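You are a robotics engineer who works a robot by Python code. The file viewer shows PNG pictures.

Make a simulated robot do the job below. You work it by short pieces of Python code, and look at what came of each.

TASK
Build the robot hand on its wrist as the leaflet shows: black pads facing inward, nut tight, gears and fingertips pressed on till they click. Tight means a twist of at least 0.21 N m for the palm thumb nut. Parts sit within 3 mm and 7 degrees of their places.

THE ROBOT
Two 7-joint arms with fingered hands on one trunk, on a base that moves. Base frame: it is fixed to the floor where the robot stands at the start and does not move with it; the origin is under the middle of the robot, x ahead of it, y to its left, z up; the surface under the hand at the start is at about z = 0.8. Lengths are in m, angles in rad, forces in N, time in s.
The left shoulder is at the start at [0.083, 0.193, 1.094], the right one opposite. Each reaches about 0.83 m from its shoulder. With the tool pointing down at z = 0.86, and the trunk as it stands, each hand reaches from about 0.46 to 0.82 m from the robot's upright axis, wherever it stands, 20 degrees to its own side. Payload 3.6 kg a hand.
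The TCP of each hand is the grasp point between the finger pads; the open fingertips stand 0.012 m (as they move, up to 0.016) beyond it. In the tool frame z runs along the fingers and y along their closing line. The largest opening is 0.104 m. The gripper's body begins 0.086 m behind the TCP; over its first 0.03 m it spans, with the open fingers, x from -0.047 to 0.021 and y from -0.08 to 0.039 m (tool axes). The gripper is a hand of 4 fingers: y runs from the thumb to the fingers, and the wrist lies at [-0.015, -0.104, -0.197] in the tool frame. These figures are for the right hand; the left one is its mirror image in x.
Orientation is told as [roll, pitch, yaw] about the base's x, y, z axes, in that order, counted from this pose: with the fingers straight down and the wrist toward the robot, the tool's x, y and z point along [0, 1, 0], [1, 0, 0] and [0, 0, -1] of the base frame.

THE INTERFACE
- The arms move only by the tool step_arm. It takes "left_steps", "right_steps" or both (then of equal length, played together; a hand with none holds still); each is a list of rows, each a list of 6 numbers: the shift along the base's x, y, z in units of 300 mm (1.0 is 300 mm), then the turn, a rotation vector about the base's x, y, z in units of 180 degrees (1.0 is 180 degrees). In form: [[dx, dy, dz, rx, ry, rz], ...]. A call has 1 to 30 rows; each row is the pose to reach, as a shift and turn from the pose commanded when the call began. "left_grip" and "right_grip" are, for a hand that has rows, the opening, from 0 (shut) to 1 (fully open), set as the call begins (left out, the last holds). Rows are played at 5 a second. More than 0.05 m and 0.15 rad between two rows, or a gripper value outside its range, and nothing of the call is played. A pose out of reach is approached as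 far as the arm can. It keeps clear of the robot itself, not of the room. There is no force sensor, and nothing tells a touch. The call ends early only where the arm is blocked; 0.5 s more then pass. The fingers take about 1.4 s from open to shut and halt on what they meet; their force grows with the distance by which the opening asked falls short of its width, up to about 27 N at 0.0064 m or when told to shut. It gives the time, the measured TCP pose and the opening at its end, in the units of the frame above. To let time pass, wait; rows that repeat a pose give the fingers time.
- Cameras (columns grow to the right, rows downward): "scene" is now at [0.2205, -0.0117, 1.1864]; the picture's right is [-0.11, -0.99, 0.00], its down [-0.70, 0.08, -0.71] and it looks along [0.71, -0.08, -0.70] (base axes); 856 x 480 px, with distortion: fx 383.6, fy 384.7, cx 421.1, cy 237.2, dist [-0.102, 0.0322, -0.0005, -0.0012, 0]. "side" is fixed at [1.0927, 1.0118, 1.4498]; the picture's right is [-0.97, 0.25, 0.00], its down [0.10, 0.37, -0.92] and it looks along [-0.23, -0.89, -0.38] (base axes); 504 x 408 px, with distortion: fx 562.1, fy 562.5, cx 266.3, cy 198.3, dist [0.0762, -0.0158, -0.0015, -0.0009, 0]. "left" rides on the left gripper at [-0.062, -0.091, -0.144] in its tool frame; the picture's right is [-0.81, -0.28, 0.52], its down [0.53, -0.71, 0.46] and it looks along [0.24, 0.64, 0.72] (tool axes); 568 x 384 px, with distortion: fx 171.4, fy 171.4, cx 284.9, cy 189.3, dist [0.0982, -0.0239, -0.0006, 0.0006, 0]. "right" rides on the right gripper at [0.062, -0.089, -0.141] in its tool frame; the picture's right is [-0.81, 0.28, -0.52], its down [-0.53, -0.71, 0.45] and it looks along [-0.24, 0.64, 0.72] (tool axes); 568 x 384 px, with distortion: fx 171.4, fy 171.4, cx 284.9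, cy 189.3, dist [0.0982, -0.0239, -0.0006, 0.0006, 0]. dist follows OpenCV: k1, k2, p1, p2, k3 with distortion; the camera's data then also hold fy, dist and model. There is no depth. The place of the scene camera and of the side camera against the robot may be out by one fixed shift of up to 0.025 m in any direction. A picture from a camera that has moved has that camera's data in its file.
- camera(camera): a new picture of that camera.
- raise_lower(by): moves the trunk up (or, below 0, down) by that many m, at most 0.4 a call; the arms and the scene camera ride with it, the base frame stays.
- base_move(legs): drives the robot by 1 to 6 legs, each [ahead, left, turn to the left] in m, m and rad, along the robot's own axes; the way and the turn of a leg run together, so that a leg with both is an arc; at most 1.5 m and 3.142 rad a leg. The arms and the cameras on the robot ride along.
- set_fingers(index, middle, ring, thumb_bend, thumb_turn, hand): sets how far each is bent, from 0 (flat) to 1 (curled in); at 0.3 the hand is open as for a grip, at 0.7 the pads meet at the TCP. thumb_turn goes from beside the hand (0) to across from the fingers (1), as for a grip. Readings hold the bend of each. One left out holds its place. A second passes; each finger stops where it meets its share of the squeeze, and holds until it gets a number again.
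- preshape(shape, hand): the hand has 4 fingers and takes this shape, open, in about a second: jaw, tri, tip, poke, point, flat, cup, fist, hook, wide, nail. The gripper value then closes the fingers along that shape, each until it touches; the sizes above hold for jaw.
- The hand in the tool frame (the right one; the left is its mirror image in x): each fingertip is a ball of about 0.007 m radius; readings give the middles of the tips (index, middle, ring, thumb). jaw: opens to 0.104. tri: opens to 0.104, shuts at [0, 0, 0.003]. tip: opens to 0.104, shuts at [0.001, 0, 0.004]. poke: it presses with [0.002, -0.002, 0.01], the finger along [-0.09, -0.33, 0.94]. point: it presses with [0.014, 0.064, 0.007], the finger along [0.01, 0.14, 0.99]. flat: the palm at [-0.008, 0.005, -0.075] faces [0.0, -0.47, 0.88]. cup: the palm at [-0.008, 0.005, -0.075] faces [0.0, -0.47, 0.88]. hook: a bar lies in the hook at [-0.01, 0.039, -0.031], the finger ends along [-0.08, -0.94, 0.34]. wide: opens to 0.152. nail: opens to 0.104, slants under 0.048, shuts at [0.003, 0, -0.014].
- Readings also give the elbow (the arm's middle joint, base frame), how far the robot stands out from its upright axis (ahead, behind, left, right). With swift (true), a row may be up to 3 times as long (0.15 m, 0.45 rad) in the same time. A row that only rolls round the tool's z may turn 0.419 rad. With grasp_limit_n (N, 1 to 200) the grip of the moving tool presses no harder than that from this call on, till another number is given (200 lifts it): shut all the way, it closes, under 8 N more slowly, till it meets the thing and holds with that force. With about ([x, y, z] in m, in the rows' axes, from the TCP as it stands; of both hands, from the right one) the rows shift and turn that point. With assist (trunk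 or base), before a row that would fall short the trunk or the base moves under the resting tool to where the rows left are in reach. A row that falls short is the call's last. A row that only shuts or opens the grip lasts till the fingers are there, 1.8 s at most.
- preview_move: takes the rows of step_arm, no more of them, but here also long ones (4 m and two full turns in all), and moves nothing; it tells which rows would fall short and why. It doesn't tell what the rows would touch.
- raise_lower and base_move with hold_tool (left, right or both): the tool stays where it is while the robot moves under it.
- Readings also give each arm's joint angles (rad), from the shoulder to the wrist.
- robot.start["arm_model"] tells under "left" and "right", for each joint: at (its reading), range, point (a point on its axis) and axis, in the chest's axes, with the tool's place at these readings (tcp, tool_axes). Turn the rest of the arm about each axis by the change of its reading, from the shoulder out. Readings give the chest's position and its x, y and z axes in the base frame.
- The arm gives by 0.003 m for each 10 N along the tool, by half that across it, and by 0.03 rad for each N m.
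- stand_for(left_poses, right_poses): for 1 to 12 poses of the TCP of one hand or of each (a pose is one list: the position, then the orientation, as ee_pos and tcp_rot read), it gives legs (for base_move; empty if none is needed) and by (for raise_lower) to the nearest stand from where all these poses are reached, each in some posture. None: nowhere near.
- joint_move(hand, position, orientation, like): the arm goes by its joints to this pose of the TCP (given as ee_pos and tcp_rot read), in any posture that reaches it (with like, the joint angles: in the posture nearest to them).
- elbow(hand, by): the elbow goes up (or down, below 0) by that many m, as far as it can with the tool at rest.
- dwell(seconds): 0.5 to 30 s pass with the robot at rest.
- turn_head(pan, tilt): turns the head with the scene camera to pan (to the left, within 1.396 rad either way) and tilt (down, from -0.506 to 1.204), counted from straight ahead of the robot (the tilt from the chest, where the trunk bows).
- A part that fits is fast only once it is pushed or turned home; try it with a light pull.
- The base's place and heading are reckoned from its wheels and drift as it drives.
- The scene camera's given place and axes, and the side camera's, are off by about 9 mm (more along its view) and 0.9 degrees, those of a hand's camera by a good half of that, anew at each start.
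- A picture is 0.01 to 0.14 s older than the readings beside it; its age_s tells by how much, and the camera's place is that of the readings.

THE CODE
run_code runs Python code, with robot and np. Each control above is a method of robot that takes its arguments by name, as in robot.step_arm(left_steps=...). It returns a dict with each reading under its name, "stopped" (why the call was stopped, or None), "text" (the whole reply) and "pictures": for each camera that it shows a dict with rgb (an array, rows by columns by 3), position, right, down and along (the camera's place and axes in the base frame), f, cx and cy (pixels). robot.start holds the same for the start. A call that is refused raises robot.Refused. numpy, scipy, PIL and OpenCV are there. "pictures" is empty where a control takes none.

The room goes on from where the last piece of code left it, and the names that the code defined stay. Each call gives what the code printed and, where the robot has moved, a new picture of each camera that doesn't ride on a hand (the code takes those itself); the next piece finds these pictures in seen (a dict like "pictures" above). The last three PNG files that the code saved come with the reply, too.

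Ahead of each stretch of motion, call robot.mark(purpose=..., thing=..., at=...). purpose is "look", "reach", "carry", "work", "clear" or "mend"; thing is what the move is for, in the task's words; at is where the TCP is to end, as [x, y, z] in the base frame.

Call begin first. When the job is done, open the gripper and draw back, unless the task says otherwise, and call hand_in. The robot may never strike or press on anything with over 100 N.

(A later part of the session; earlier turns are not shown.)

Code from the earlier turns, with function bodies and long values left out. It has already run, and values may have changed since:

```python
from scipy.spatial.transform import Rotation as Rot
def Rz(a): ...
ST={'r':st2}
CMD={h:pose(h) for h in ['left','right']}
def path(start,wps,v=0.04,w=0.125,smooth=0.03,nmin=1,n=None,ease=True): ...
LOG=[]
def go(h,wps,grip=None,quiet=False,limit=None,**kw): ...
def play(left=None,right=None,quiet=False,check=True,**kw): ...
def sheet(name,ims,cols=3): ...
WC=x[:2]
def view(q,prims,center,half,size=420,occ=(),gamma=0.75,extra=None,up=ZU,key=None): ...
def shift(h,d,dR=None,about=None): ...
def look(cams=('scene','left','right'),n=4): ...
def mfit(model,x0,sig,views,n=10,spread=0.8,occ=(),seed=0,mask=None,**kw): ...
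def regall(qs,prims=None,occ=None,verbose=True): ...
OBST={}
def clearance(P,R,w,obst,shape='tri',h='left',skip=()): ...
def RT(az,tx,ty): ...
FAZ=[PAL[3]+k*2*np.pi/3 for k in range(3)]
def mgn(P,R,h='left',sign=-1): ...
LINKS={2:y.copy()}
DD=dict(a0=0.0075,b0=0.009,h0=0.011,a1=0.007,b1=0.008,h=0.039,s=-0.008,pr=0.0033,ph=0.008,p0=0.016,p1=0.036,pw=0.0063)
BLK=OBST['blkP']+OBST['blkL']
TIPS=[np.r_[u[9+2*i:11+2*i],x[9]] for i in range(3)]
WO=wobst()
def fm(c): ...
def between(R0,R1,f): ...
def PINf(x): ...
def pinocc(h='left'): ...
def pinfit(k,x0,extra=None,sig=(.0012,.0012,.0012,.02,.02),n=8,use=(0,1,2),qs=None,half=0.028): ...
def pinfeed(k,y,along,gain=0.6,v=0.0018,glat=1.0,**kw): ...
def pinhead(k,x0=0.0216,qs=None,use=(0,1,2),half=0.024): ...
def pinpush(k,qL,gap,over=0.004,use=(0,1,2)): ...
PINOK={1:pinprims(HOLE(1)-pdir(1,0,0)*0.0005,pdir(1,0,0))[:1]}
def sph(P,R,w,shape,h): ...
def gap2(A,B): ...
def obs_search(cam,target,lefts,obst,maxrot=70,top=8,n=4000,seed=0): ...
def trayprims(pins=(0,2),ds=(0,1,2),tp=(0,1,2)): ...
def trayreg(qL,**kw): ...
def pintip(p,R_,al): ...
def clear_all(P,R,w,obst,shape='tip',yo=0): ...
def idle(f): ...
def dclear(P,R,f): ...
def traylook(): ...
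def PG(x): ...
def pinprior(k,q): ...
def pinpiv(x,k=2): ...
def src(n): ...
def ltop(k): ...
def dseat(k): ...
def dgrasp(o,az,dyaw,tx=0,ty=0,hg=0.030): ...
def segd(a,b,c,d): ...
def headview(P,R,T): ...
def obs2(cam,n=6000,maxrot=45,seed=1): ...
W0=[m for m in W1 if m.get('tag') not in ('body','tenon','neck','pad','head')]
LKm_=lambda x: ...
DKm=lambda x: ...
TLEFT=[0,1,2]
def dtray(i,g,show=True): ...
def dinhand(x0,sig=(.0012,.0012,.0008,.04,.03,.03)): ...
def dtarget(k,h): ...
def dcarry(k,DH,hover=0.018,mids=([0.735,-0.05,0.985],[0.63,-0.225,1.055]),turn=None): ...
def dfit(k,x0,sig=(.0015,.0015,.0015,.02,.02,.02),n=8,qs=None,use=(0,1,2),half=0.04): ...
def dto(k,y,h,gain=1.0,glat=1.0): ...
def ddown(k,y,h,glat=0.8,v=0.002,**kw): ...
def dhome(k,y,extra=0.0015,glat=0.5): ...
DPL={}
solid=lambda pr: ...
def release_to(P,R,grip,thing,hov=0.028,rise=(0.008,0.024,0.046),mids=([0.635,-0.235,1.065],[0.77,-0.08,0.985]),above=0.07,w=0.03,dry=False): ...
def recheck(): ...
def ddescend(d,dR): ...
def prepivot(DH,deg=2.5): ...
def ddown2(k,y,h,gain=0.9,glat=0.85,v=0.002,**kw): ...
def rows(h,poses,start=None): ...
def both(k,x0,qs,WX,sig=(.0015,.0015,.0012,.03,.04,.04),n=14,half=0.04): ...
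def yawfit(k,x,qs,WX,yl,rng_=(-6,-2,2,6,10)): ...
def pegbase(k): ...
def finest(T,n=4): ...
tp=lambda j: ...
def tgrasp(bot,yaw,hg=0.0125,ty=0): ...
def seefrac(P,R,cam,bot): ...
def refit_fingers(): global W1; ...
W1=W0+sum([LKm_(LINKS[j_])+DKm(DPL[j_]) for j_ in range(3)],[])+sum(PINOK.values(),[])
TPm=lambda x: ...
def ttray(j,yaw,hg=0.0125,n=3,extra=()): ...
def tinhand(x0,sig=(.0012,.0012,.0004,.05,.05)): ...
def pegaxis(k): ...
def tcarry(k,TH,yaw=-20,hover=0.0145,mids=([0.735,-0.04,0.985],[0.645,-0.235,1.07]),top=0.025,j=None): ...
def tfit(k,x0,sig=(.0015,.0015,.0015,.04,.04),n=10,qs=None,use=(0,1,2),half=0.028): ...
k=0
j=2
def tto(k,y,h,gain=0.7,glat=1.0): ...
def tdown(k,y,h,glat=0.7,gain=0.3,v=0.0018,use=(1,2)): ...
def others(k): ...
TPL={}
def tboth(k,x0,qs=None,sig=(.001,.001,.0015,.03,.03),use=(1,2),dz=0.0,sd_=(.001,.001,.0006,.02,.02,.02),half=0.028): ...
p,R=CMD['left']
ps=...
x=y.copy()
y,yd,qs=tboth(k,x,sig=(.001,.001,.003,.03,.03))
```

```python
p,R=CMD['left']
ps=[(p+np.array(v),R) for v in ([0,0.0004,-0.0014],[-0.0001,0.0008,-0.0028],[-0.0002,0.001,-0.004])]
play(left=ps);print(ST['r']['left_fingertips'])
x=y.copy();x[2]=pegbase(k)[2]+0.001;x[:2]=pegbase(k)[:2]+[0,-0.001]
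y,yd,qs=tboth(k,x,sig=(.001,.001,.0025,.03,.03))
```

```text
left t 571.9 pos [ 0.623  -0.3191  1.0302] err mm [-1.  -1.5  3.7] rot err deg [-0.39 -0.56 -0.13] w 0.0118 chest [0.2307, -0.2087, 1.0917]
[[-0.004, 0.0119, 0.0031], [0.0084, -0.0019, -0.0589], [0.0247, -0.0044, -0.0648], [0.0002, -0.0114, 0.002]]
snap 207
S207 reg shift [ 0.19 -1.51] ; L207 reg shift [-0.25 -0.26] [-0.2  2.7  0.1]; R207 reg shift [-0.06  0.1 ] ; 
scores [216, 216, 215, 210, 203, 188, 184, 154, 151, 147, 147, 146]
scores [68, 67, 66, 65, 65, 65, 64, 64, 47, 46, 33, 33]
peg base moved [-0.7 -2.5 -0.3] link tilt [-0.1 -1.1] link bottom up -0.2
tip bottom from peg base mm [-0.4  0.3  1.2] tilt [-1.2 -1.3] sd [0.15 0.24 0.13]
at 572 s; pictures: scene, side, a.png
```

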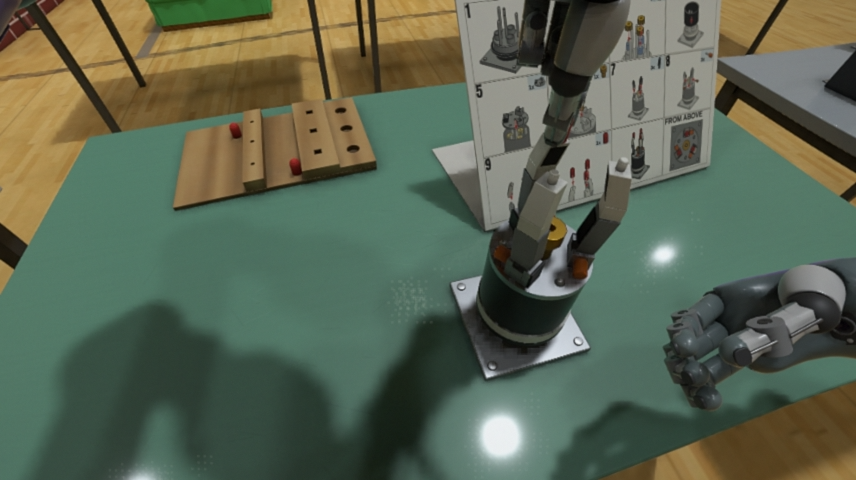

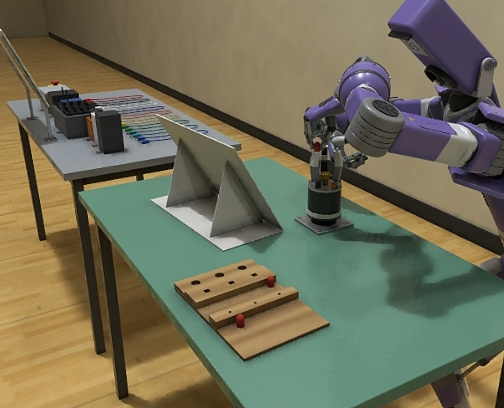

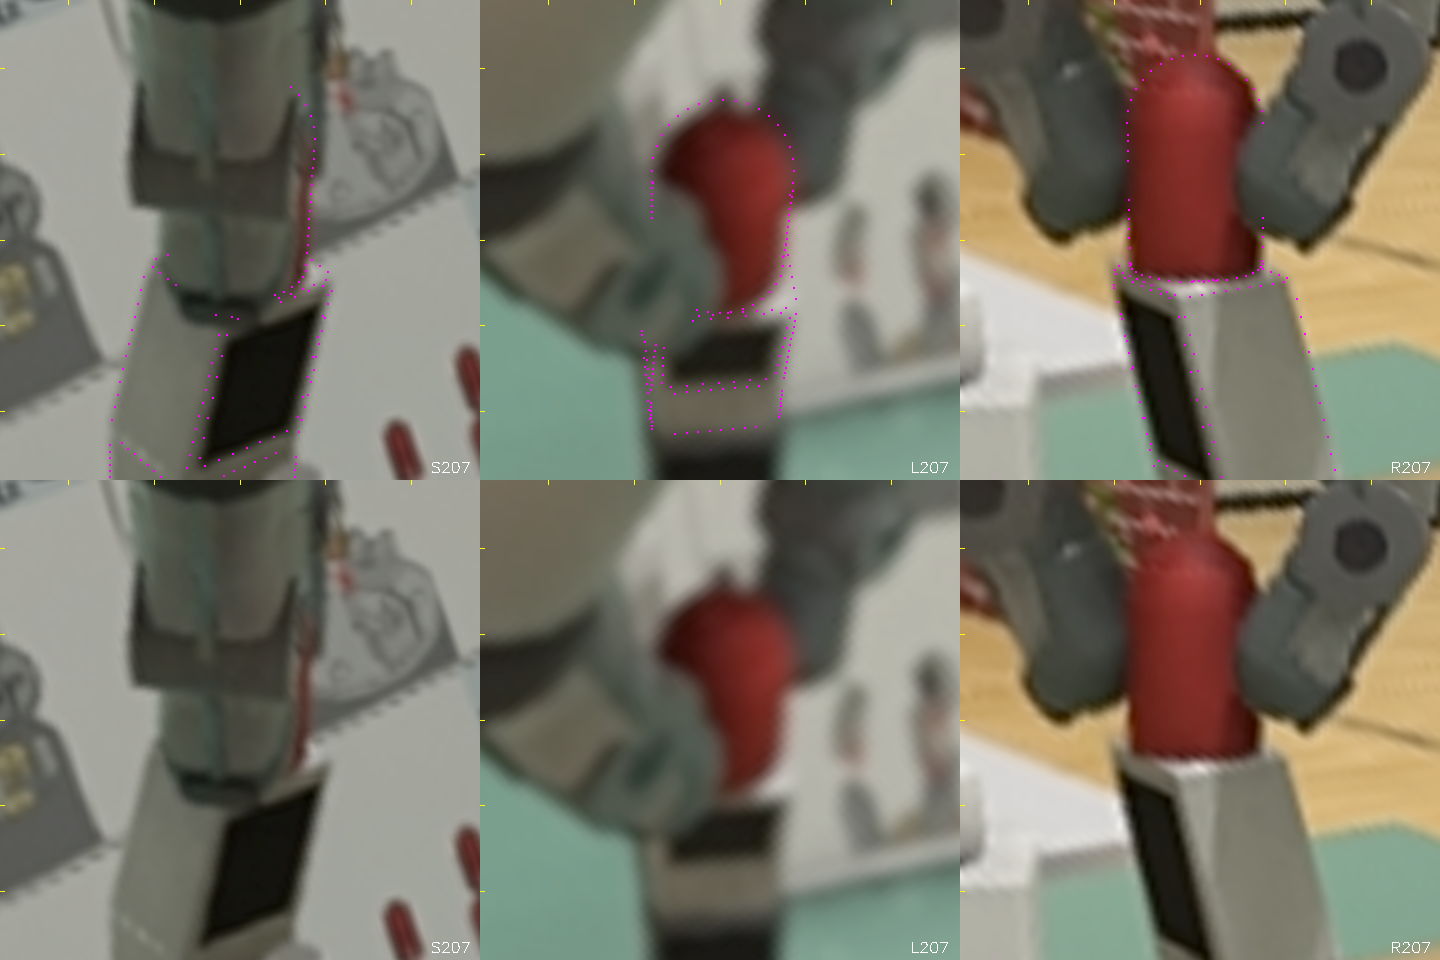

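```python
p,R=CMD['left']
ps=[(p+np.array(v),R) for v in ([0.0001,0.0003,-0.0013],[0.0002,0.0005,-0.0026])]
play(left=ps);print(ST['r']['left_fingertips'])
x=y.copy();x[2]-=0.0005
y,yd,qs=tboth(k,x,sig=(.001,.001,.001,.03,.03))
```

```text
left t 572.8 pos [ 0.6232 -0.3183  1.0286] err mm [-1.  -1.2  4.7] rot err deg [-0.18 -0.33 -0.24] w 0.0128 chest [0.2306, -0.2087, 1.0917]
[[-0.0036, 0.012, 0.0031], [0.0084, -0.0019, -0.0589], [0.0251, -0.0047, -0.0658], [-0.0011, -0.0122, 0.0015]]
snap 208
S208 reg shift [ 0.19 -1.54] ; L208 reg shift [-1.12 -1.08] [-1.3  2.5  0.1]; R208 reg shift [-0.02  0.12] ; 
scores [184, 184, 183, 183, 183, 183, 182, 182, 181, 180, 179, 179]
scores [67, 66, 66, 65, 64, 64, 64, 63, 63, 63, 60, 45]
peg base moved [-0.4 -0.4 -0.2] link tilt [-0.2  0.2] link bottom up -0.2
tip bottom from peg base mm [-0.2  0.4  1. ] tilt [-1.1 -1.2] sd [0.16 0.22 0.13]
at 573 s; pictures: scene, side, a.png
```

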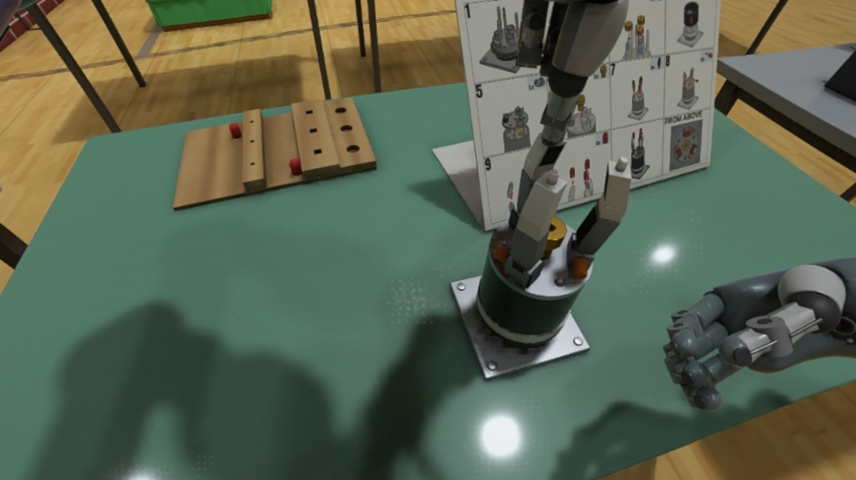

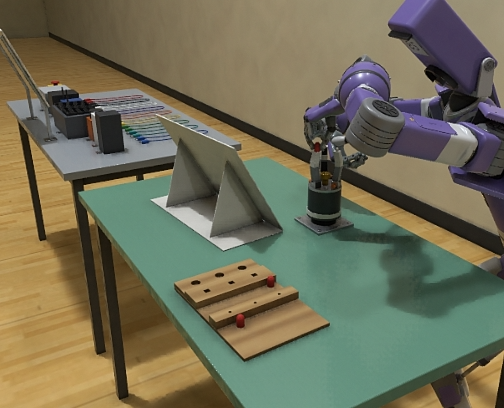

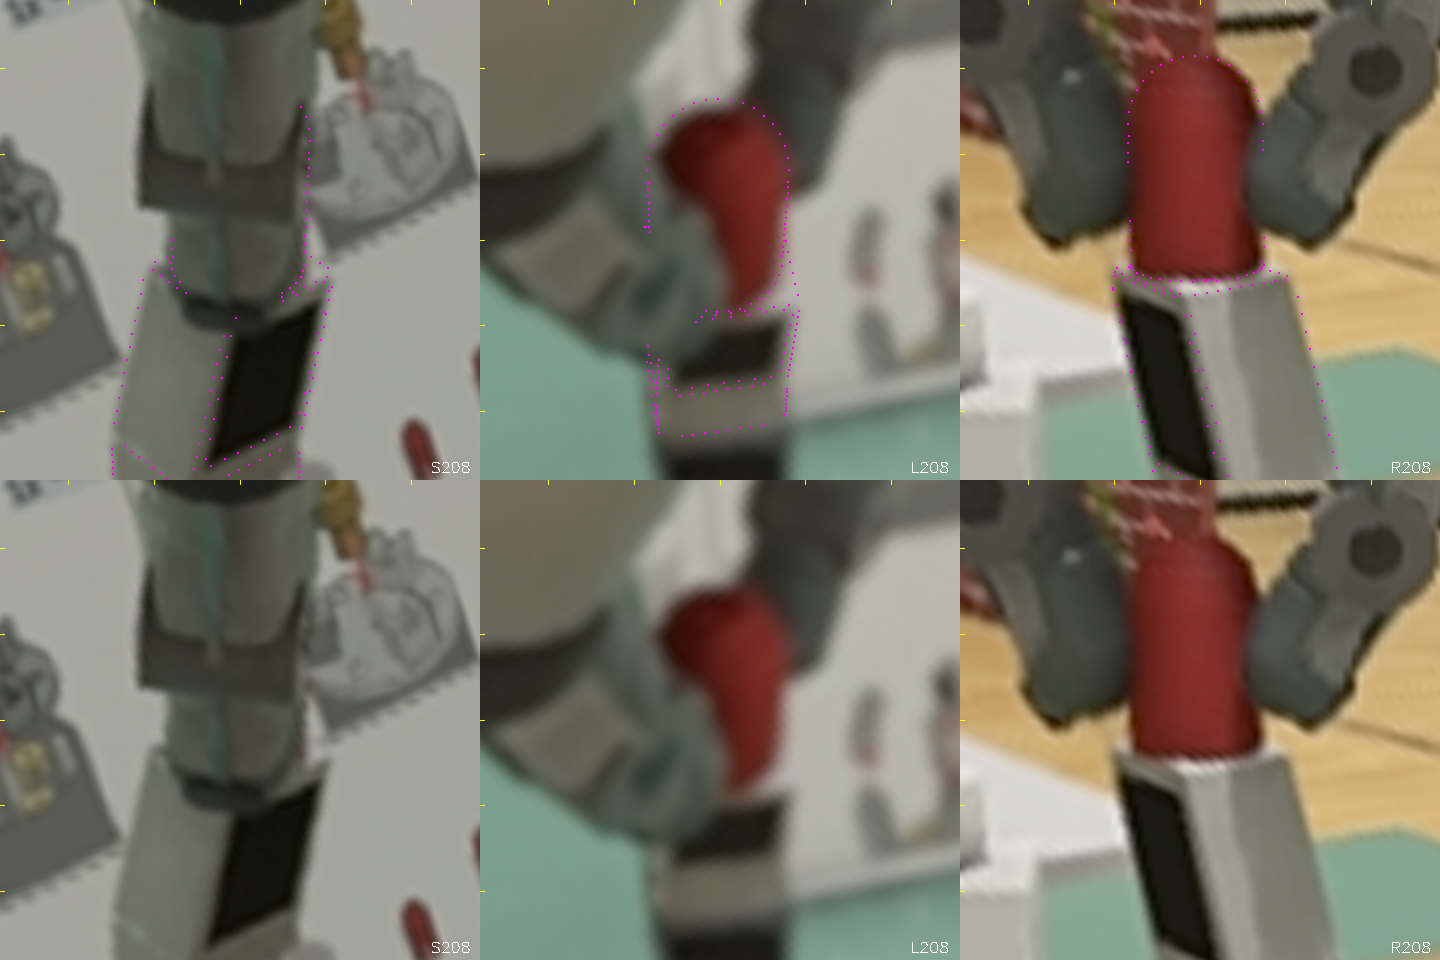

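```python
qsA0=qs;yA0=y.copy();ydA0=yd.copy()
p,R=CMD['left']
ps=[(p+np.array(v),R) for v in ([0,0,-0.0005],[-0.0001,0,-0.002],[-0.0002,0,-0.0035])]
play(left=ps,left_grip=0.0,grasp_limit_n=24);print(ST['r']['left_fingertips'])
y,yd,qs=tboth(k,y,sig=(.001,.001,.001,.03,.03))
```

```text
left t 573.7 pos [ 0.6228 -0.3181  1.0293] err mm [-1.2 -1.   8.9] rot err deg [-0.5  -0.52 -0.19] w 0.0123 chest [0.2285, -0.2091, 1.0907]
[[-0.0013, 0.0118, 0.0032], [0.0084, -0.0019, -0.0589], [0.0251, -0.0047, -0.0658], [-0.0015, -0.0115, 0.0026]]
snap 209
S209 reg shift [ 0.23 -1.56] ; L209 reg shift [ 0.56 -0.5 ] [0.5 3.5 0.5]; R209 reg shift [-0.06  0.22] ; 
scores [191, 191, 190, 187, 186, 186, 185, 183, 181, 181, 179, 176]
scores [64, 64, 64, 62, 61, 61, 61, 60, 60, 59, 54, 39]
peg base moved [ 0.1 -0.2  0.1] link tilt [-0.2  1. ] link bottom up 0.2
tip bottom from peg base mm [0.1 0.2 0.9] tilt [-1.8 -4.2] sd [0.15 0.23 0.13]
at 574 s; pictures: scene, side, a.png
```

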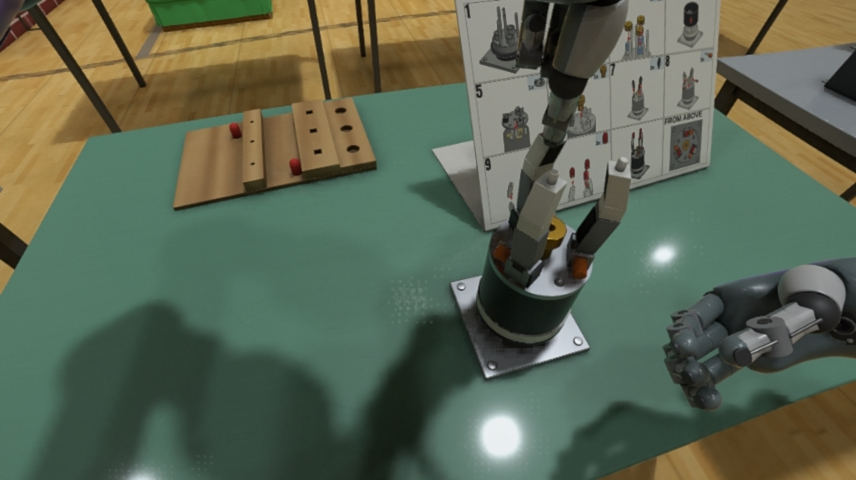

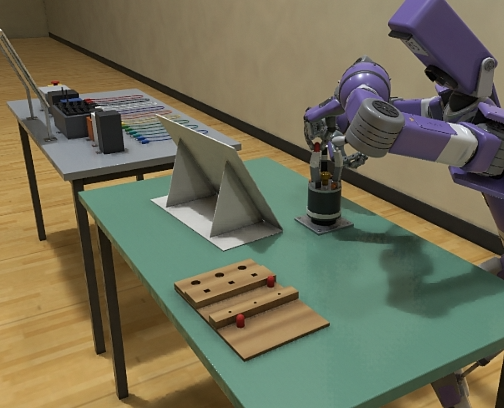

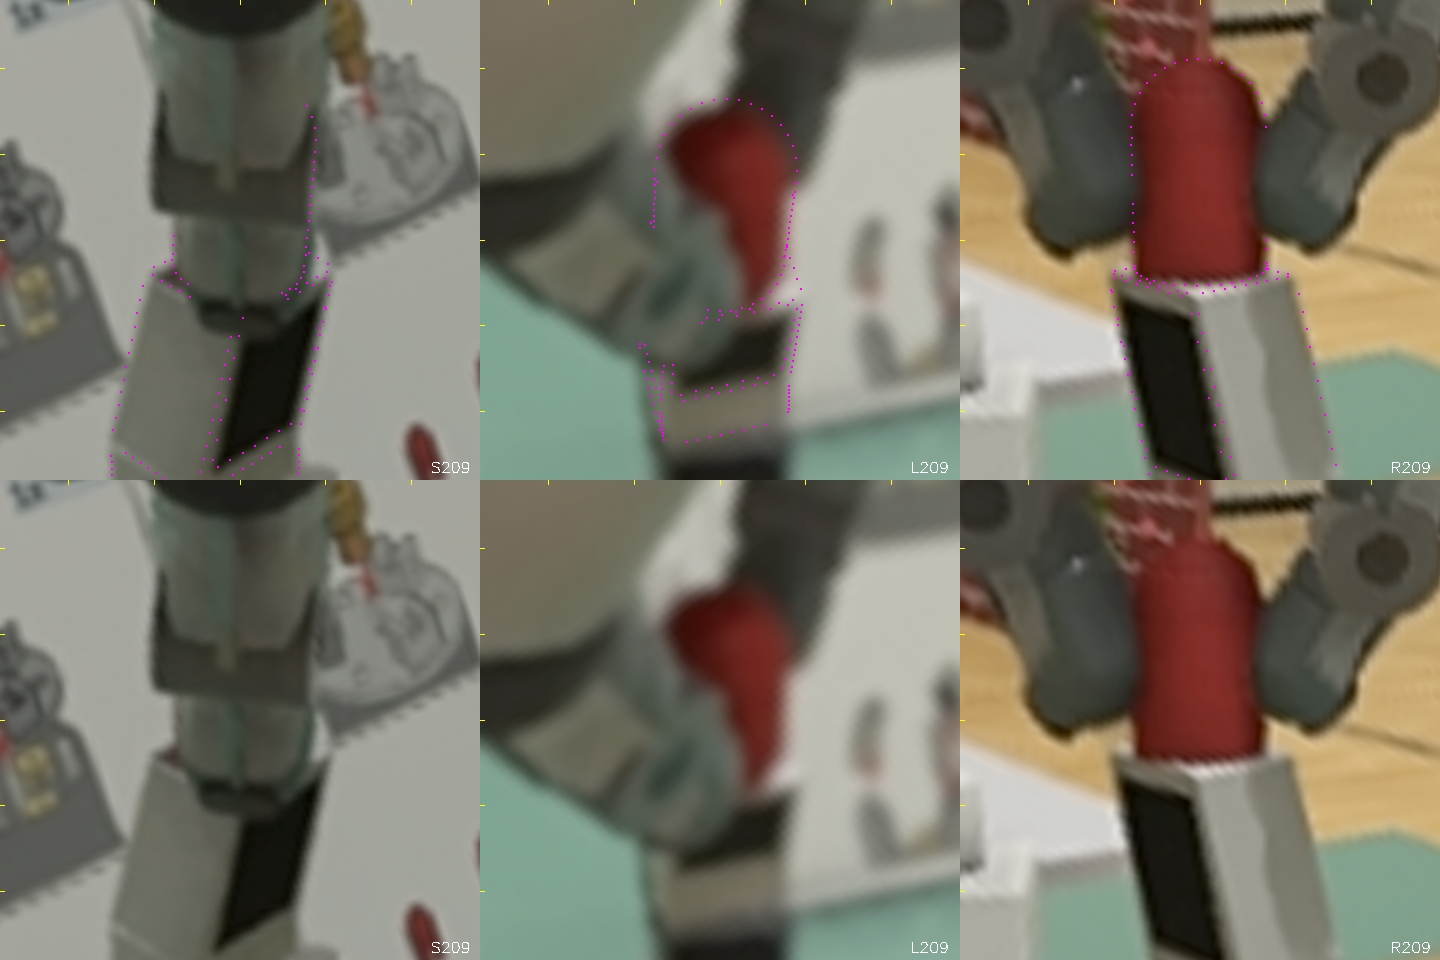

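```python
p,R=CMD['left']
robot.mark(purpose='work',thing='try the red fingertip with a light pull',at=[float(v) for v in p+[0,0,0.0125]])
ps=[(p+np.array(v),R) for v in ([0.0002,0,0.003],[0.0005,0,0.0065],[0.0008,0,0.0097],[0.001,0,0.0125])]
play(left=ps);print(ST['r']['left_fingertips'])
x=y.copy();x[2]+=0.002
y,yd,qs=tboth(k,x,sig=(.001,.001,.002,.03,.03),dz=0.0015,sd_=(.001,.001,.002,.04,.02,.02),half=0.028)
sheet('b.png',[view(q,None,dseat(k)+[0,0,0.018],0.055,size=600,gamma=0.8) for q in (qs[0],qs[2])],2)
```

```text
left t 574.8 pos [ 0.623  -0.3174  1.0317] err mm [-2.  -0.3 -1.2] rot err deg [ 0.2  -0.1  -0.17] w 0.0114 chest [0.2289, -0.2083, 1.0905]
[[-0.0013, 0.0118, 0.0032], [0.0084, -0.0019, -0.0589], [0.0251, -0.0047, -0.0658], [-0.0055, -0.0108, 0.0019]]
snap 210
S210 reg shift [ 0.19 -1.55] ; L210 reg shift [-0.66  0.17] [-0.2  1.8  1. ]; R210 reg shift [-0.07  0.08] ; 
scores [212, 212, 212, 211, 211, 211, 206, 200, 196, 195, 194, 181]
scores [61, 61, 60, 60, 60, 60, 59, 59, 58, 56, 38, 31]
peg base moved [-0.8 -0.8  2.3] link tilt [-0.1  0.6] link bottom up 2.3
tip bottom from peg base mm [-0.1  0.4  1. ] tilt [-1.6 -1.6] sd [0.16 0.24 0.13]
at 575 s; pictures: scene, side, a.png, b.png
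```

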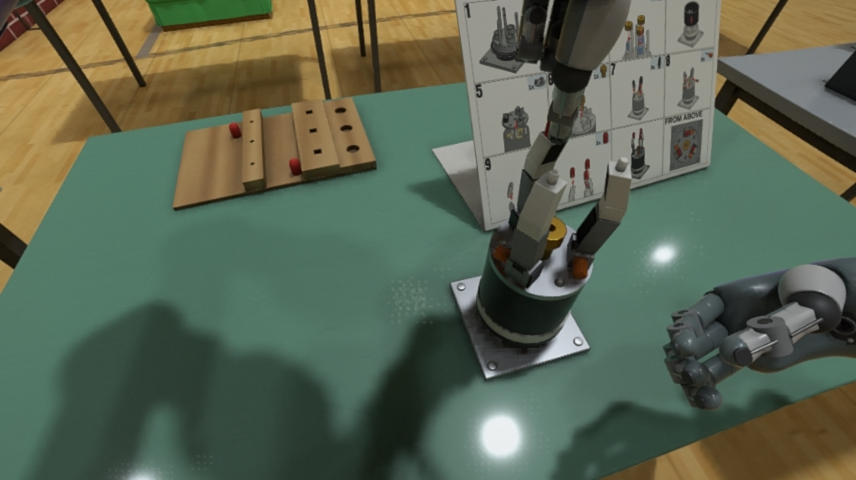

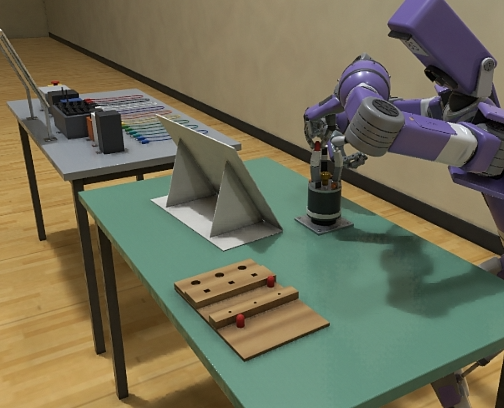

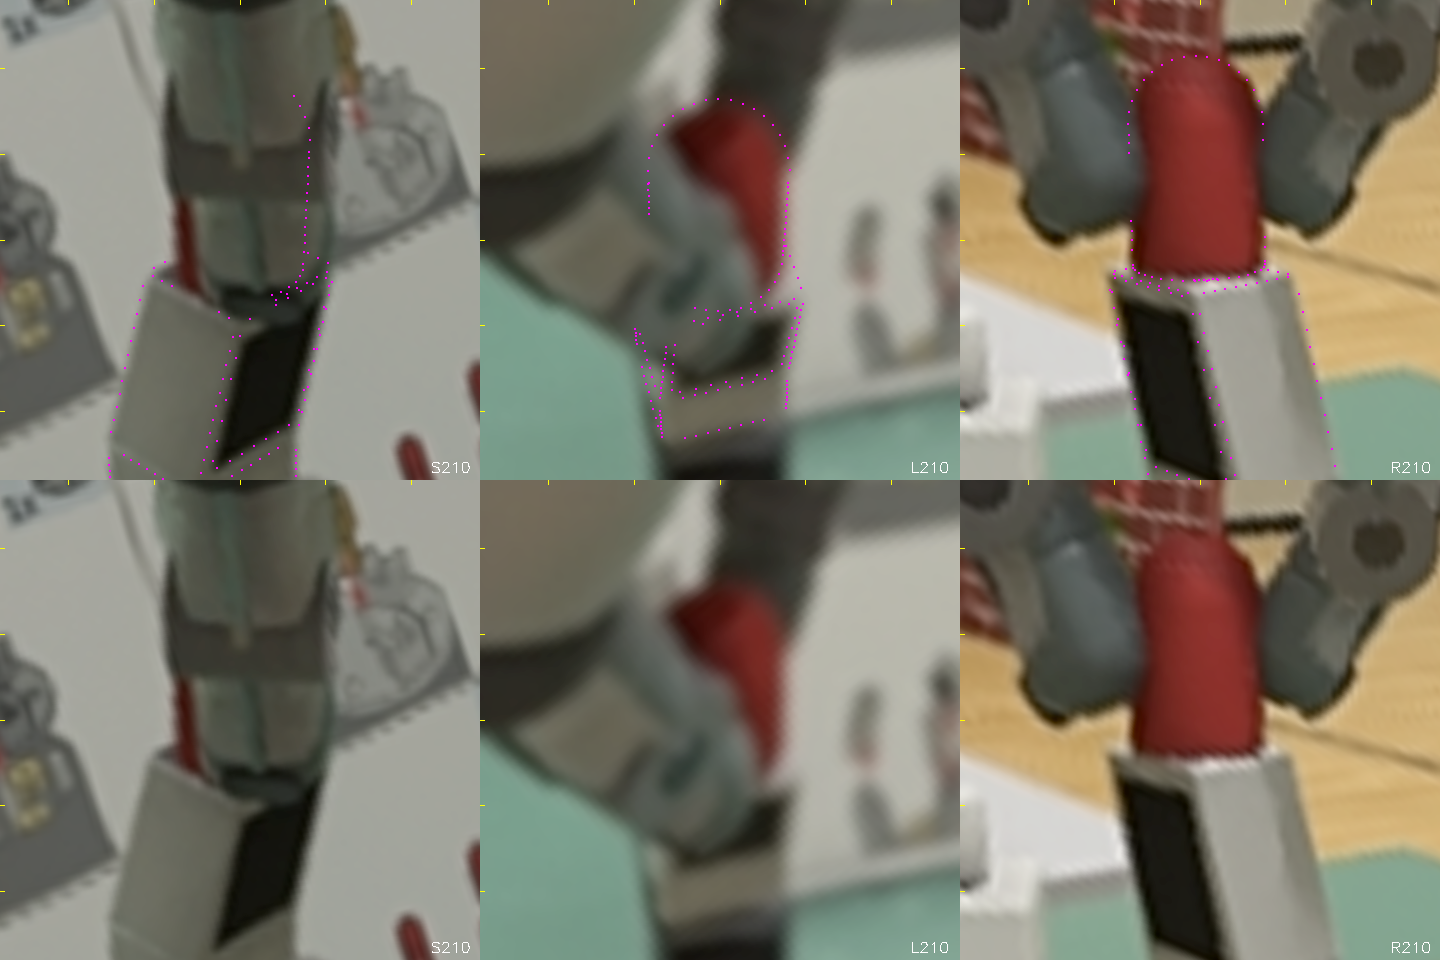

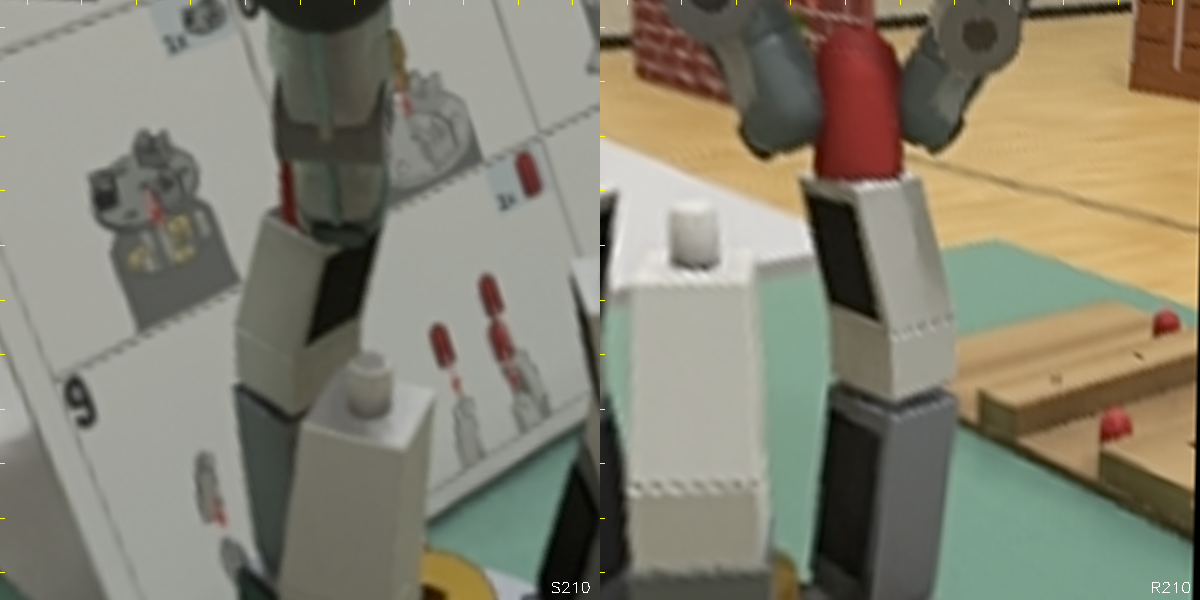

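```python
p,R=CMD['left']
robot.mark(purpose='work',thing='seat the white link with its fingertip again',at=[float(v) for v in p-[0,0,0.0042]])
play(left=[(p+np.array(v),R) for v in ([0.0002,0.0002,-0.002],[0.0003,0.0004,-0.0042])],left_grip=0.0,grasp_limit_n=8);print(ST['r']['left_fingertips'])
x=y.copy();x[2]-=0.0023
y,yd,qs=tboth(k,x,sig=(.001,.001,.001,.03,.03),sd_=(.001,.001,.001,.05,.02,.02))
print(np.degrees(yd[3]-FAZ[k]))
TPL[k]=y.copy();WO['tA']=TPm(y);TLEFT.remove(j);OBST.pop('tip%d'%(j+1))
j=1;Pg,Rg=tgrasp(TIPS[j],21)
kw=dict(mids=([0.675,-0.235,1.08],[0.82,-0.04,0.98]),hov=0.03,above=0.07,rise=(0.007,0.02,0.038),w=0.026)
release_to(Pg,Rg,0.25,('red fingertip','red fingertip'),dry=True,**kw)
```

```text
left t 575.6 pos [ 0.6248 -0.3174  1.0312] err mm [-0.5 -0.7  2.5] rot err deg [-0.03 -0.08 -0.12] w 0.014 chest [0.2287, -0.2089, 1.0877]
[[-0.0013, 0.0118, 0.0032], [0.0084, -0.0019, -0.0589], [0.0251, -0.0047, -0.0658], [-0.0015, -0.0122, 0.0014]]
snap 211
S211 reg shift [ 0.32 -1.78] ; L211 reg shift [-1.35 -1.45] [-1.6  2.8 -0.1]; R211 reg shift [-0.16 -0.23] ; 
scores [194, 193, 193, 193, 193, 193, 192, 192, 192, 192, 192, 164]
scores [67, 67, 67, 67, 66, 66, 66, 66, 65, 65, 55, 39]
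peg base moved [0.5 0.6 0.3] link tilt [0.4 1.2] link bottom up 0.2
tip bottom from peg base mm [-0.2  0.2  0.6] tilt [-0.5 -2.2] sd [0.15 0.23 0.14]
-1.1203405230329995
16 [' 5.1tAA3', ' 8.4tAA3', '21.1tAA3'] 16.3blP0 [0.31, 0.27, 0.39, 0.51, 0.72, 0.86]
at 576 s; pictures: scene, side, a.png
```

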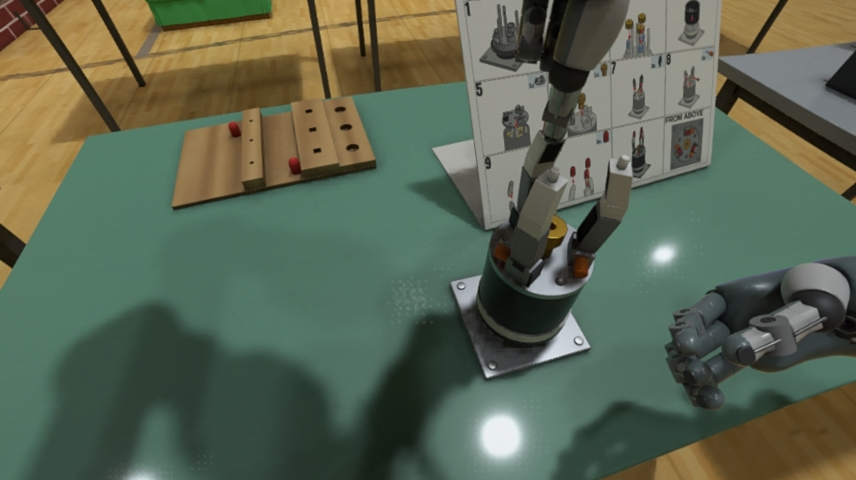

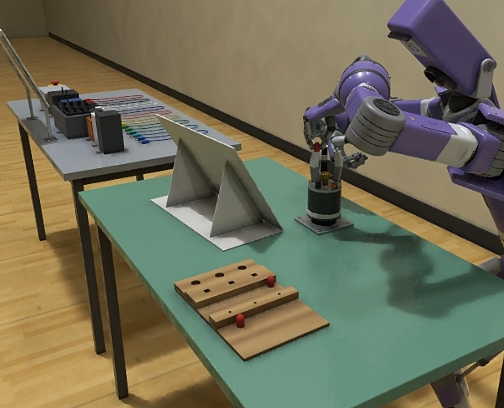

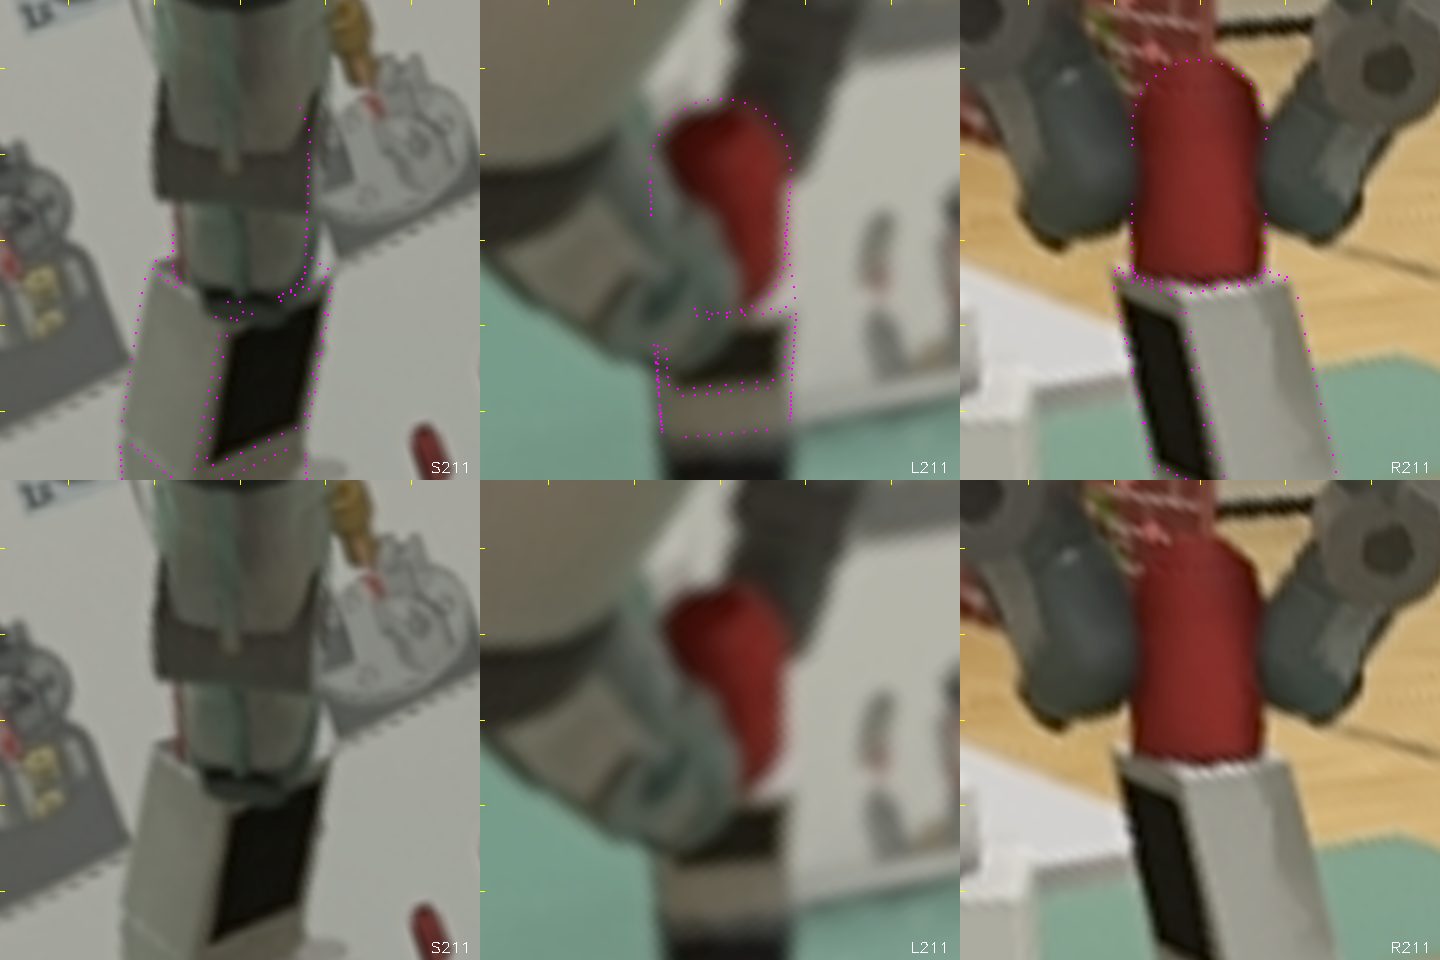

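```python
def trelease(P,R,grip,mids,hov=0.03,above=0.07,rise=(0.009,0.022,0.04),w=0.026,dry=False,unload=0.002):
    p0,R0=CMD['left'];up=[(p0+[0,0,z],R0) for z in rise]
    ps=path(up[-1],[(np.array(mids[0]),between(R0,R,0.25)),(np.array(mids[1]),between(R0,R,0.7)),(P+[0,0,above],R),(P+[0,0,hov],R)],smooth=0.035,w=0.135)
    obs={**WO,**OBST}
    print(len(ps),[fm(clearance(P_,R_,w,obs,'tip')) for P_,R_ in up],fm(min(clearance(P_,R_,w,obs,'tip') for P_,R_ in ps)),[mgn(P_,R_) for P_,R_ in ps[::3]])
    if dry: return
    robot.mark(purpose='clear',thing='red fingertip',at=list(map(float,up[-1][0])))
    play(left=[(p0+[0,0,unload*0.7],R0),(p0+[0,0,unload],R0)]+up,left_grip=grip,quiet=True)
    robot.mark(purpose='reach',thing='red fingertip',at=list(map(float,P)))
    return play(left=ps)
trelease(Pg,Rg,0.235,kw['mids'])
d,y,q0=ttray(1,21,extra=BLK[:1])
def tcheck(n=4):
    global W1
    st=W0+sum(PINOK.values(),[])
    qS,qR=regall(look(('scene','right'),n=n),prims=st+sum([LKm_(LINKS[j_]) for j_ in range(3)],[]),occ=sum([DKm(v) for v in DPL.values()],[])+sum([TPm(v) for v in TPL.values()],[]))
    for k_ in range(3):
        oc=others(k_)+LKm_(LINKS[k_])+(TPm(TPL[k_]) if k_ in TPL else [])
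        y_,sd=mfit(DKm,DPL[k_],(.0008,.0008,.0008,.03,.015,.015),[qS,qR],n=8,occ=oc,ws=(2.5,1.5,1.0));DPL[k_]=y_
        Rk=Rz(FAZ[k_]);print('ABC'[k_],'white from nominal',(Rk.T@(y_[:3]-dseat(k_))*1000).round(1),'rot',np.degrees(Rk.T@Rot.from_matrix(RT(*y_[3:])@Rk.T).as_rotvec()).round(1),'peg',pegbase(k_))
        if k_ in TPL:
            t_,sd=mfit(TPm,np.r_[pegbase(k_)+[0,0,0.0007],y_[4:]],(.0008,.0008,.001,.02,.02),[qS,qR],n=8,occ=others(k_)+DKm(y_),ws=(2.5,1.5,1.0));TPL[k_]=t_
            print('   tip from peg base',((t_[:3]-pegbase(k_))*1000).round(1),'tilt',np.degrees(t_[3:]).round(1));WO['t'+'ABC'[k_]]=TPm(t_)
        WO['d'+'ABC'[k_]]=solid(DKm(y_))
    W1=st+sum([LKm_(LINKS[j_])+DKm(DPL[j_]) for j_ in range(3)],[])+sum([TPm(v) for v in TPL.values()],[])
    sheet('b.png',[view(qR,W1,np.r_[WC,0.99],0.07,size=720,gamma=0.8),view(qS,W1,np.r_[WC,0.985],0.07,size=720,gamma=0.8)],2)
    return qS,qR
qS,qR=tcheck()
```

```text
16 [' 5.2tAA3', ' 9.4tAA3', '22.7tAA3'] 17.8ti23 [0.31, 0.25, 0.39, 0.49, 0.72, 0.86]
left t 580.7 pos [0.9196 0.1012 0.8525] err mm [-0.9 -0.1 -0.9] rot err deg [-0.19 -0.14  0.03] w 0.0253 chest [0.2295, -0.2084, 1.0902]
snap 212
scores [38, 38, 38, 38, 38, 37]
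tip [0.9202 0.103  0.8073] [ 0.2  2.4 -0.2] goal in tool mm [ 1.   1.4 28.4] by map+readings [-0.2  0.9 29.1] [0.0003, 0.0191, 0.0032] [-0.0007, -0.0191, 0.0037]
snap 213
S213 reg shift [ 0.26 -2.22] ; R213 reg shift [-0.18 -0.03] ; 
scores [157, 157, 152, 151, 150, 150, 148, 146]
A white from nominal [-0.1  0.6 -0.6] rot [-0.4  1.2 -2.1] peg [ 0.6247 -0.3194  1.0153]
scores [103, 102, 102, 102, 102, 101, 101, 101]
   tip from peg base [-0.6  0.   0.7] tilt [0.8 1.1]
scores [269, 268, 267, 266, 266, 266, 265, 265]
B white from nominal [-0.8 -0.1  0.4] rot [0.5 0.4 0.1] peg [ 0.5724 -0.3081  1.0162]
scores [245, 245, 244, 244, 244, 243, 243, 231]
C white from nominal [-0.8  0.6  0.7] rot [ 0.6 -0.5 -0.9] peg [ 0.5877 -0.3589  1.0164]
at 581 s; pictures: scene, side, a.png, b.png
```

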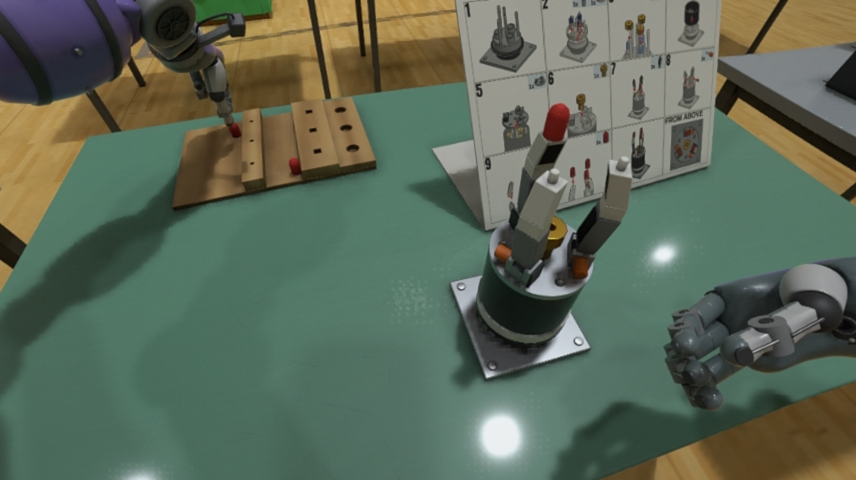

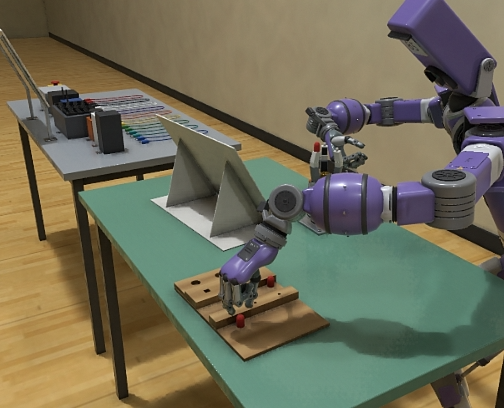

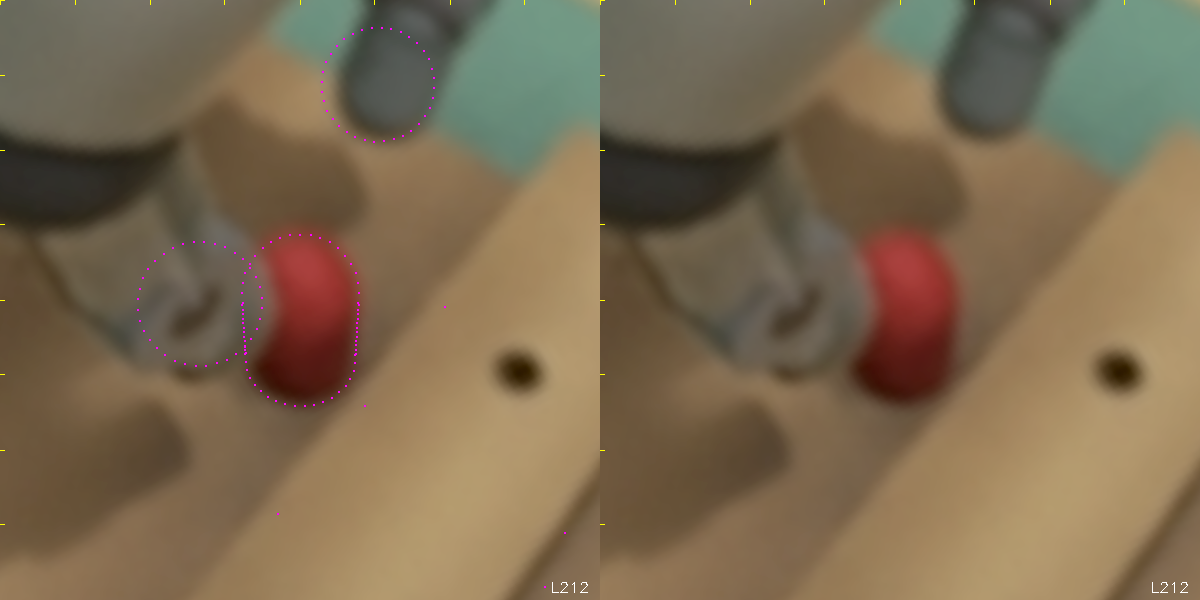

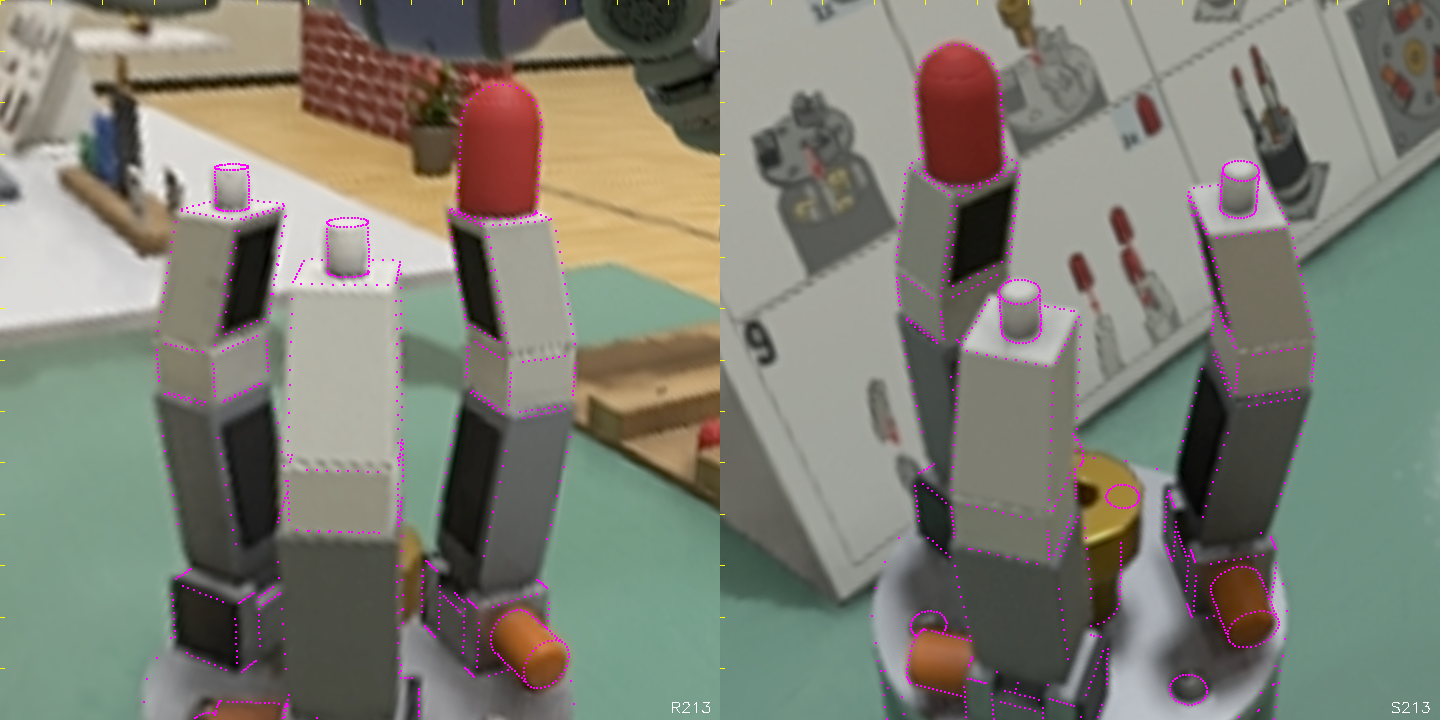

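```python
ddescend(d,None) if False else go('left',[shift('left',[d[0]*0.8,d[1]*0.8,d[2]*0.3]),shift('left',d)],v=0.009)
d,y,q0=ttray(1,21,extra=BLK[:1])
```

```text
left t 581.9 pos [0.9208 0.1016 0.8251] err mm [-0.7 -1.1  0. ] rot err deg [-0.15 -0.24  0.03] w 0.0253 chest [0.2295, -0.2085, 1.0902]
snap 214
scores [34, 34, 34, 33, 33, 33]
tip [0.9219 0.1027 0.8073] [ 1.9  2.1 -0.1] goal in tool mm [0.  1.3 2.4] by map+readings [-0.2 -0.4  1.7] [0.0003, 0.0191, 0.0032] [-0.0007, -0.0191, 0.0037]
at 582 s; pictures: scene, side, a.png
```

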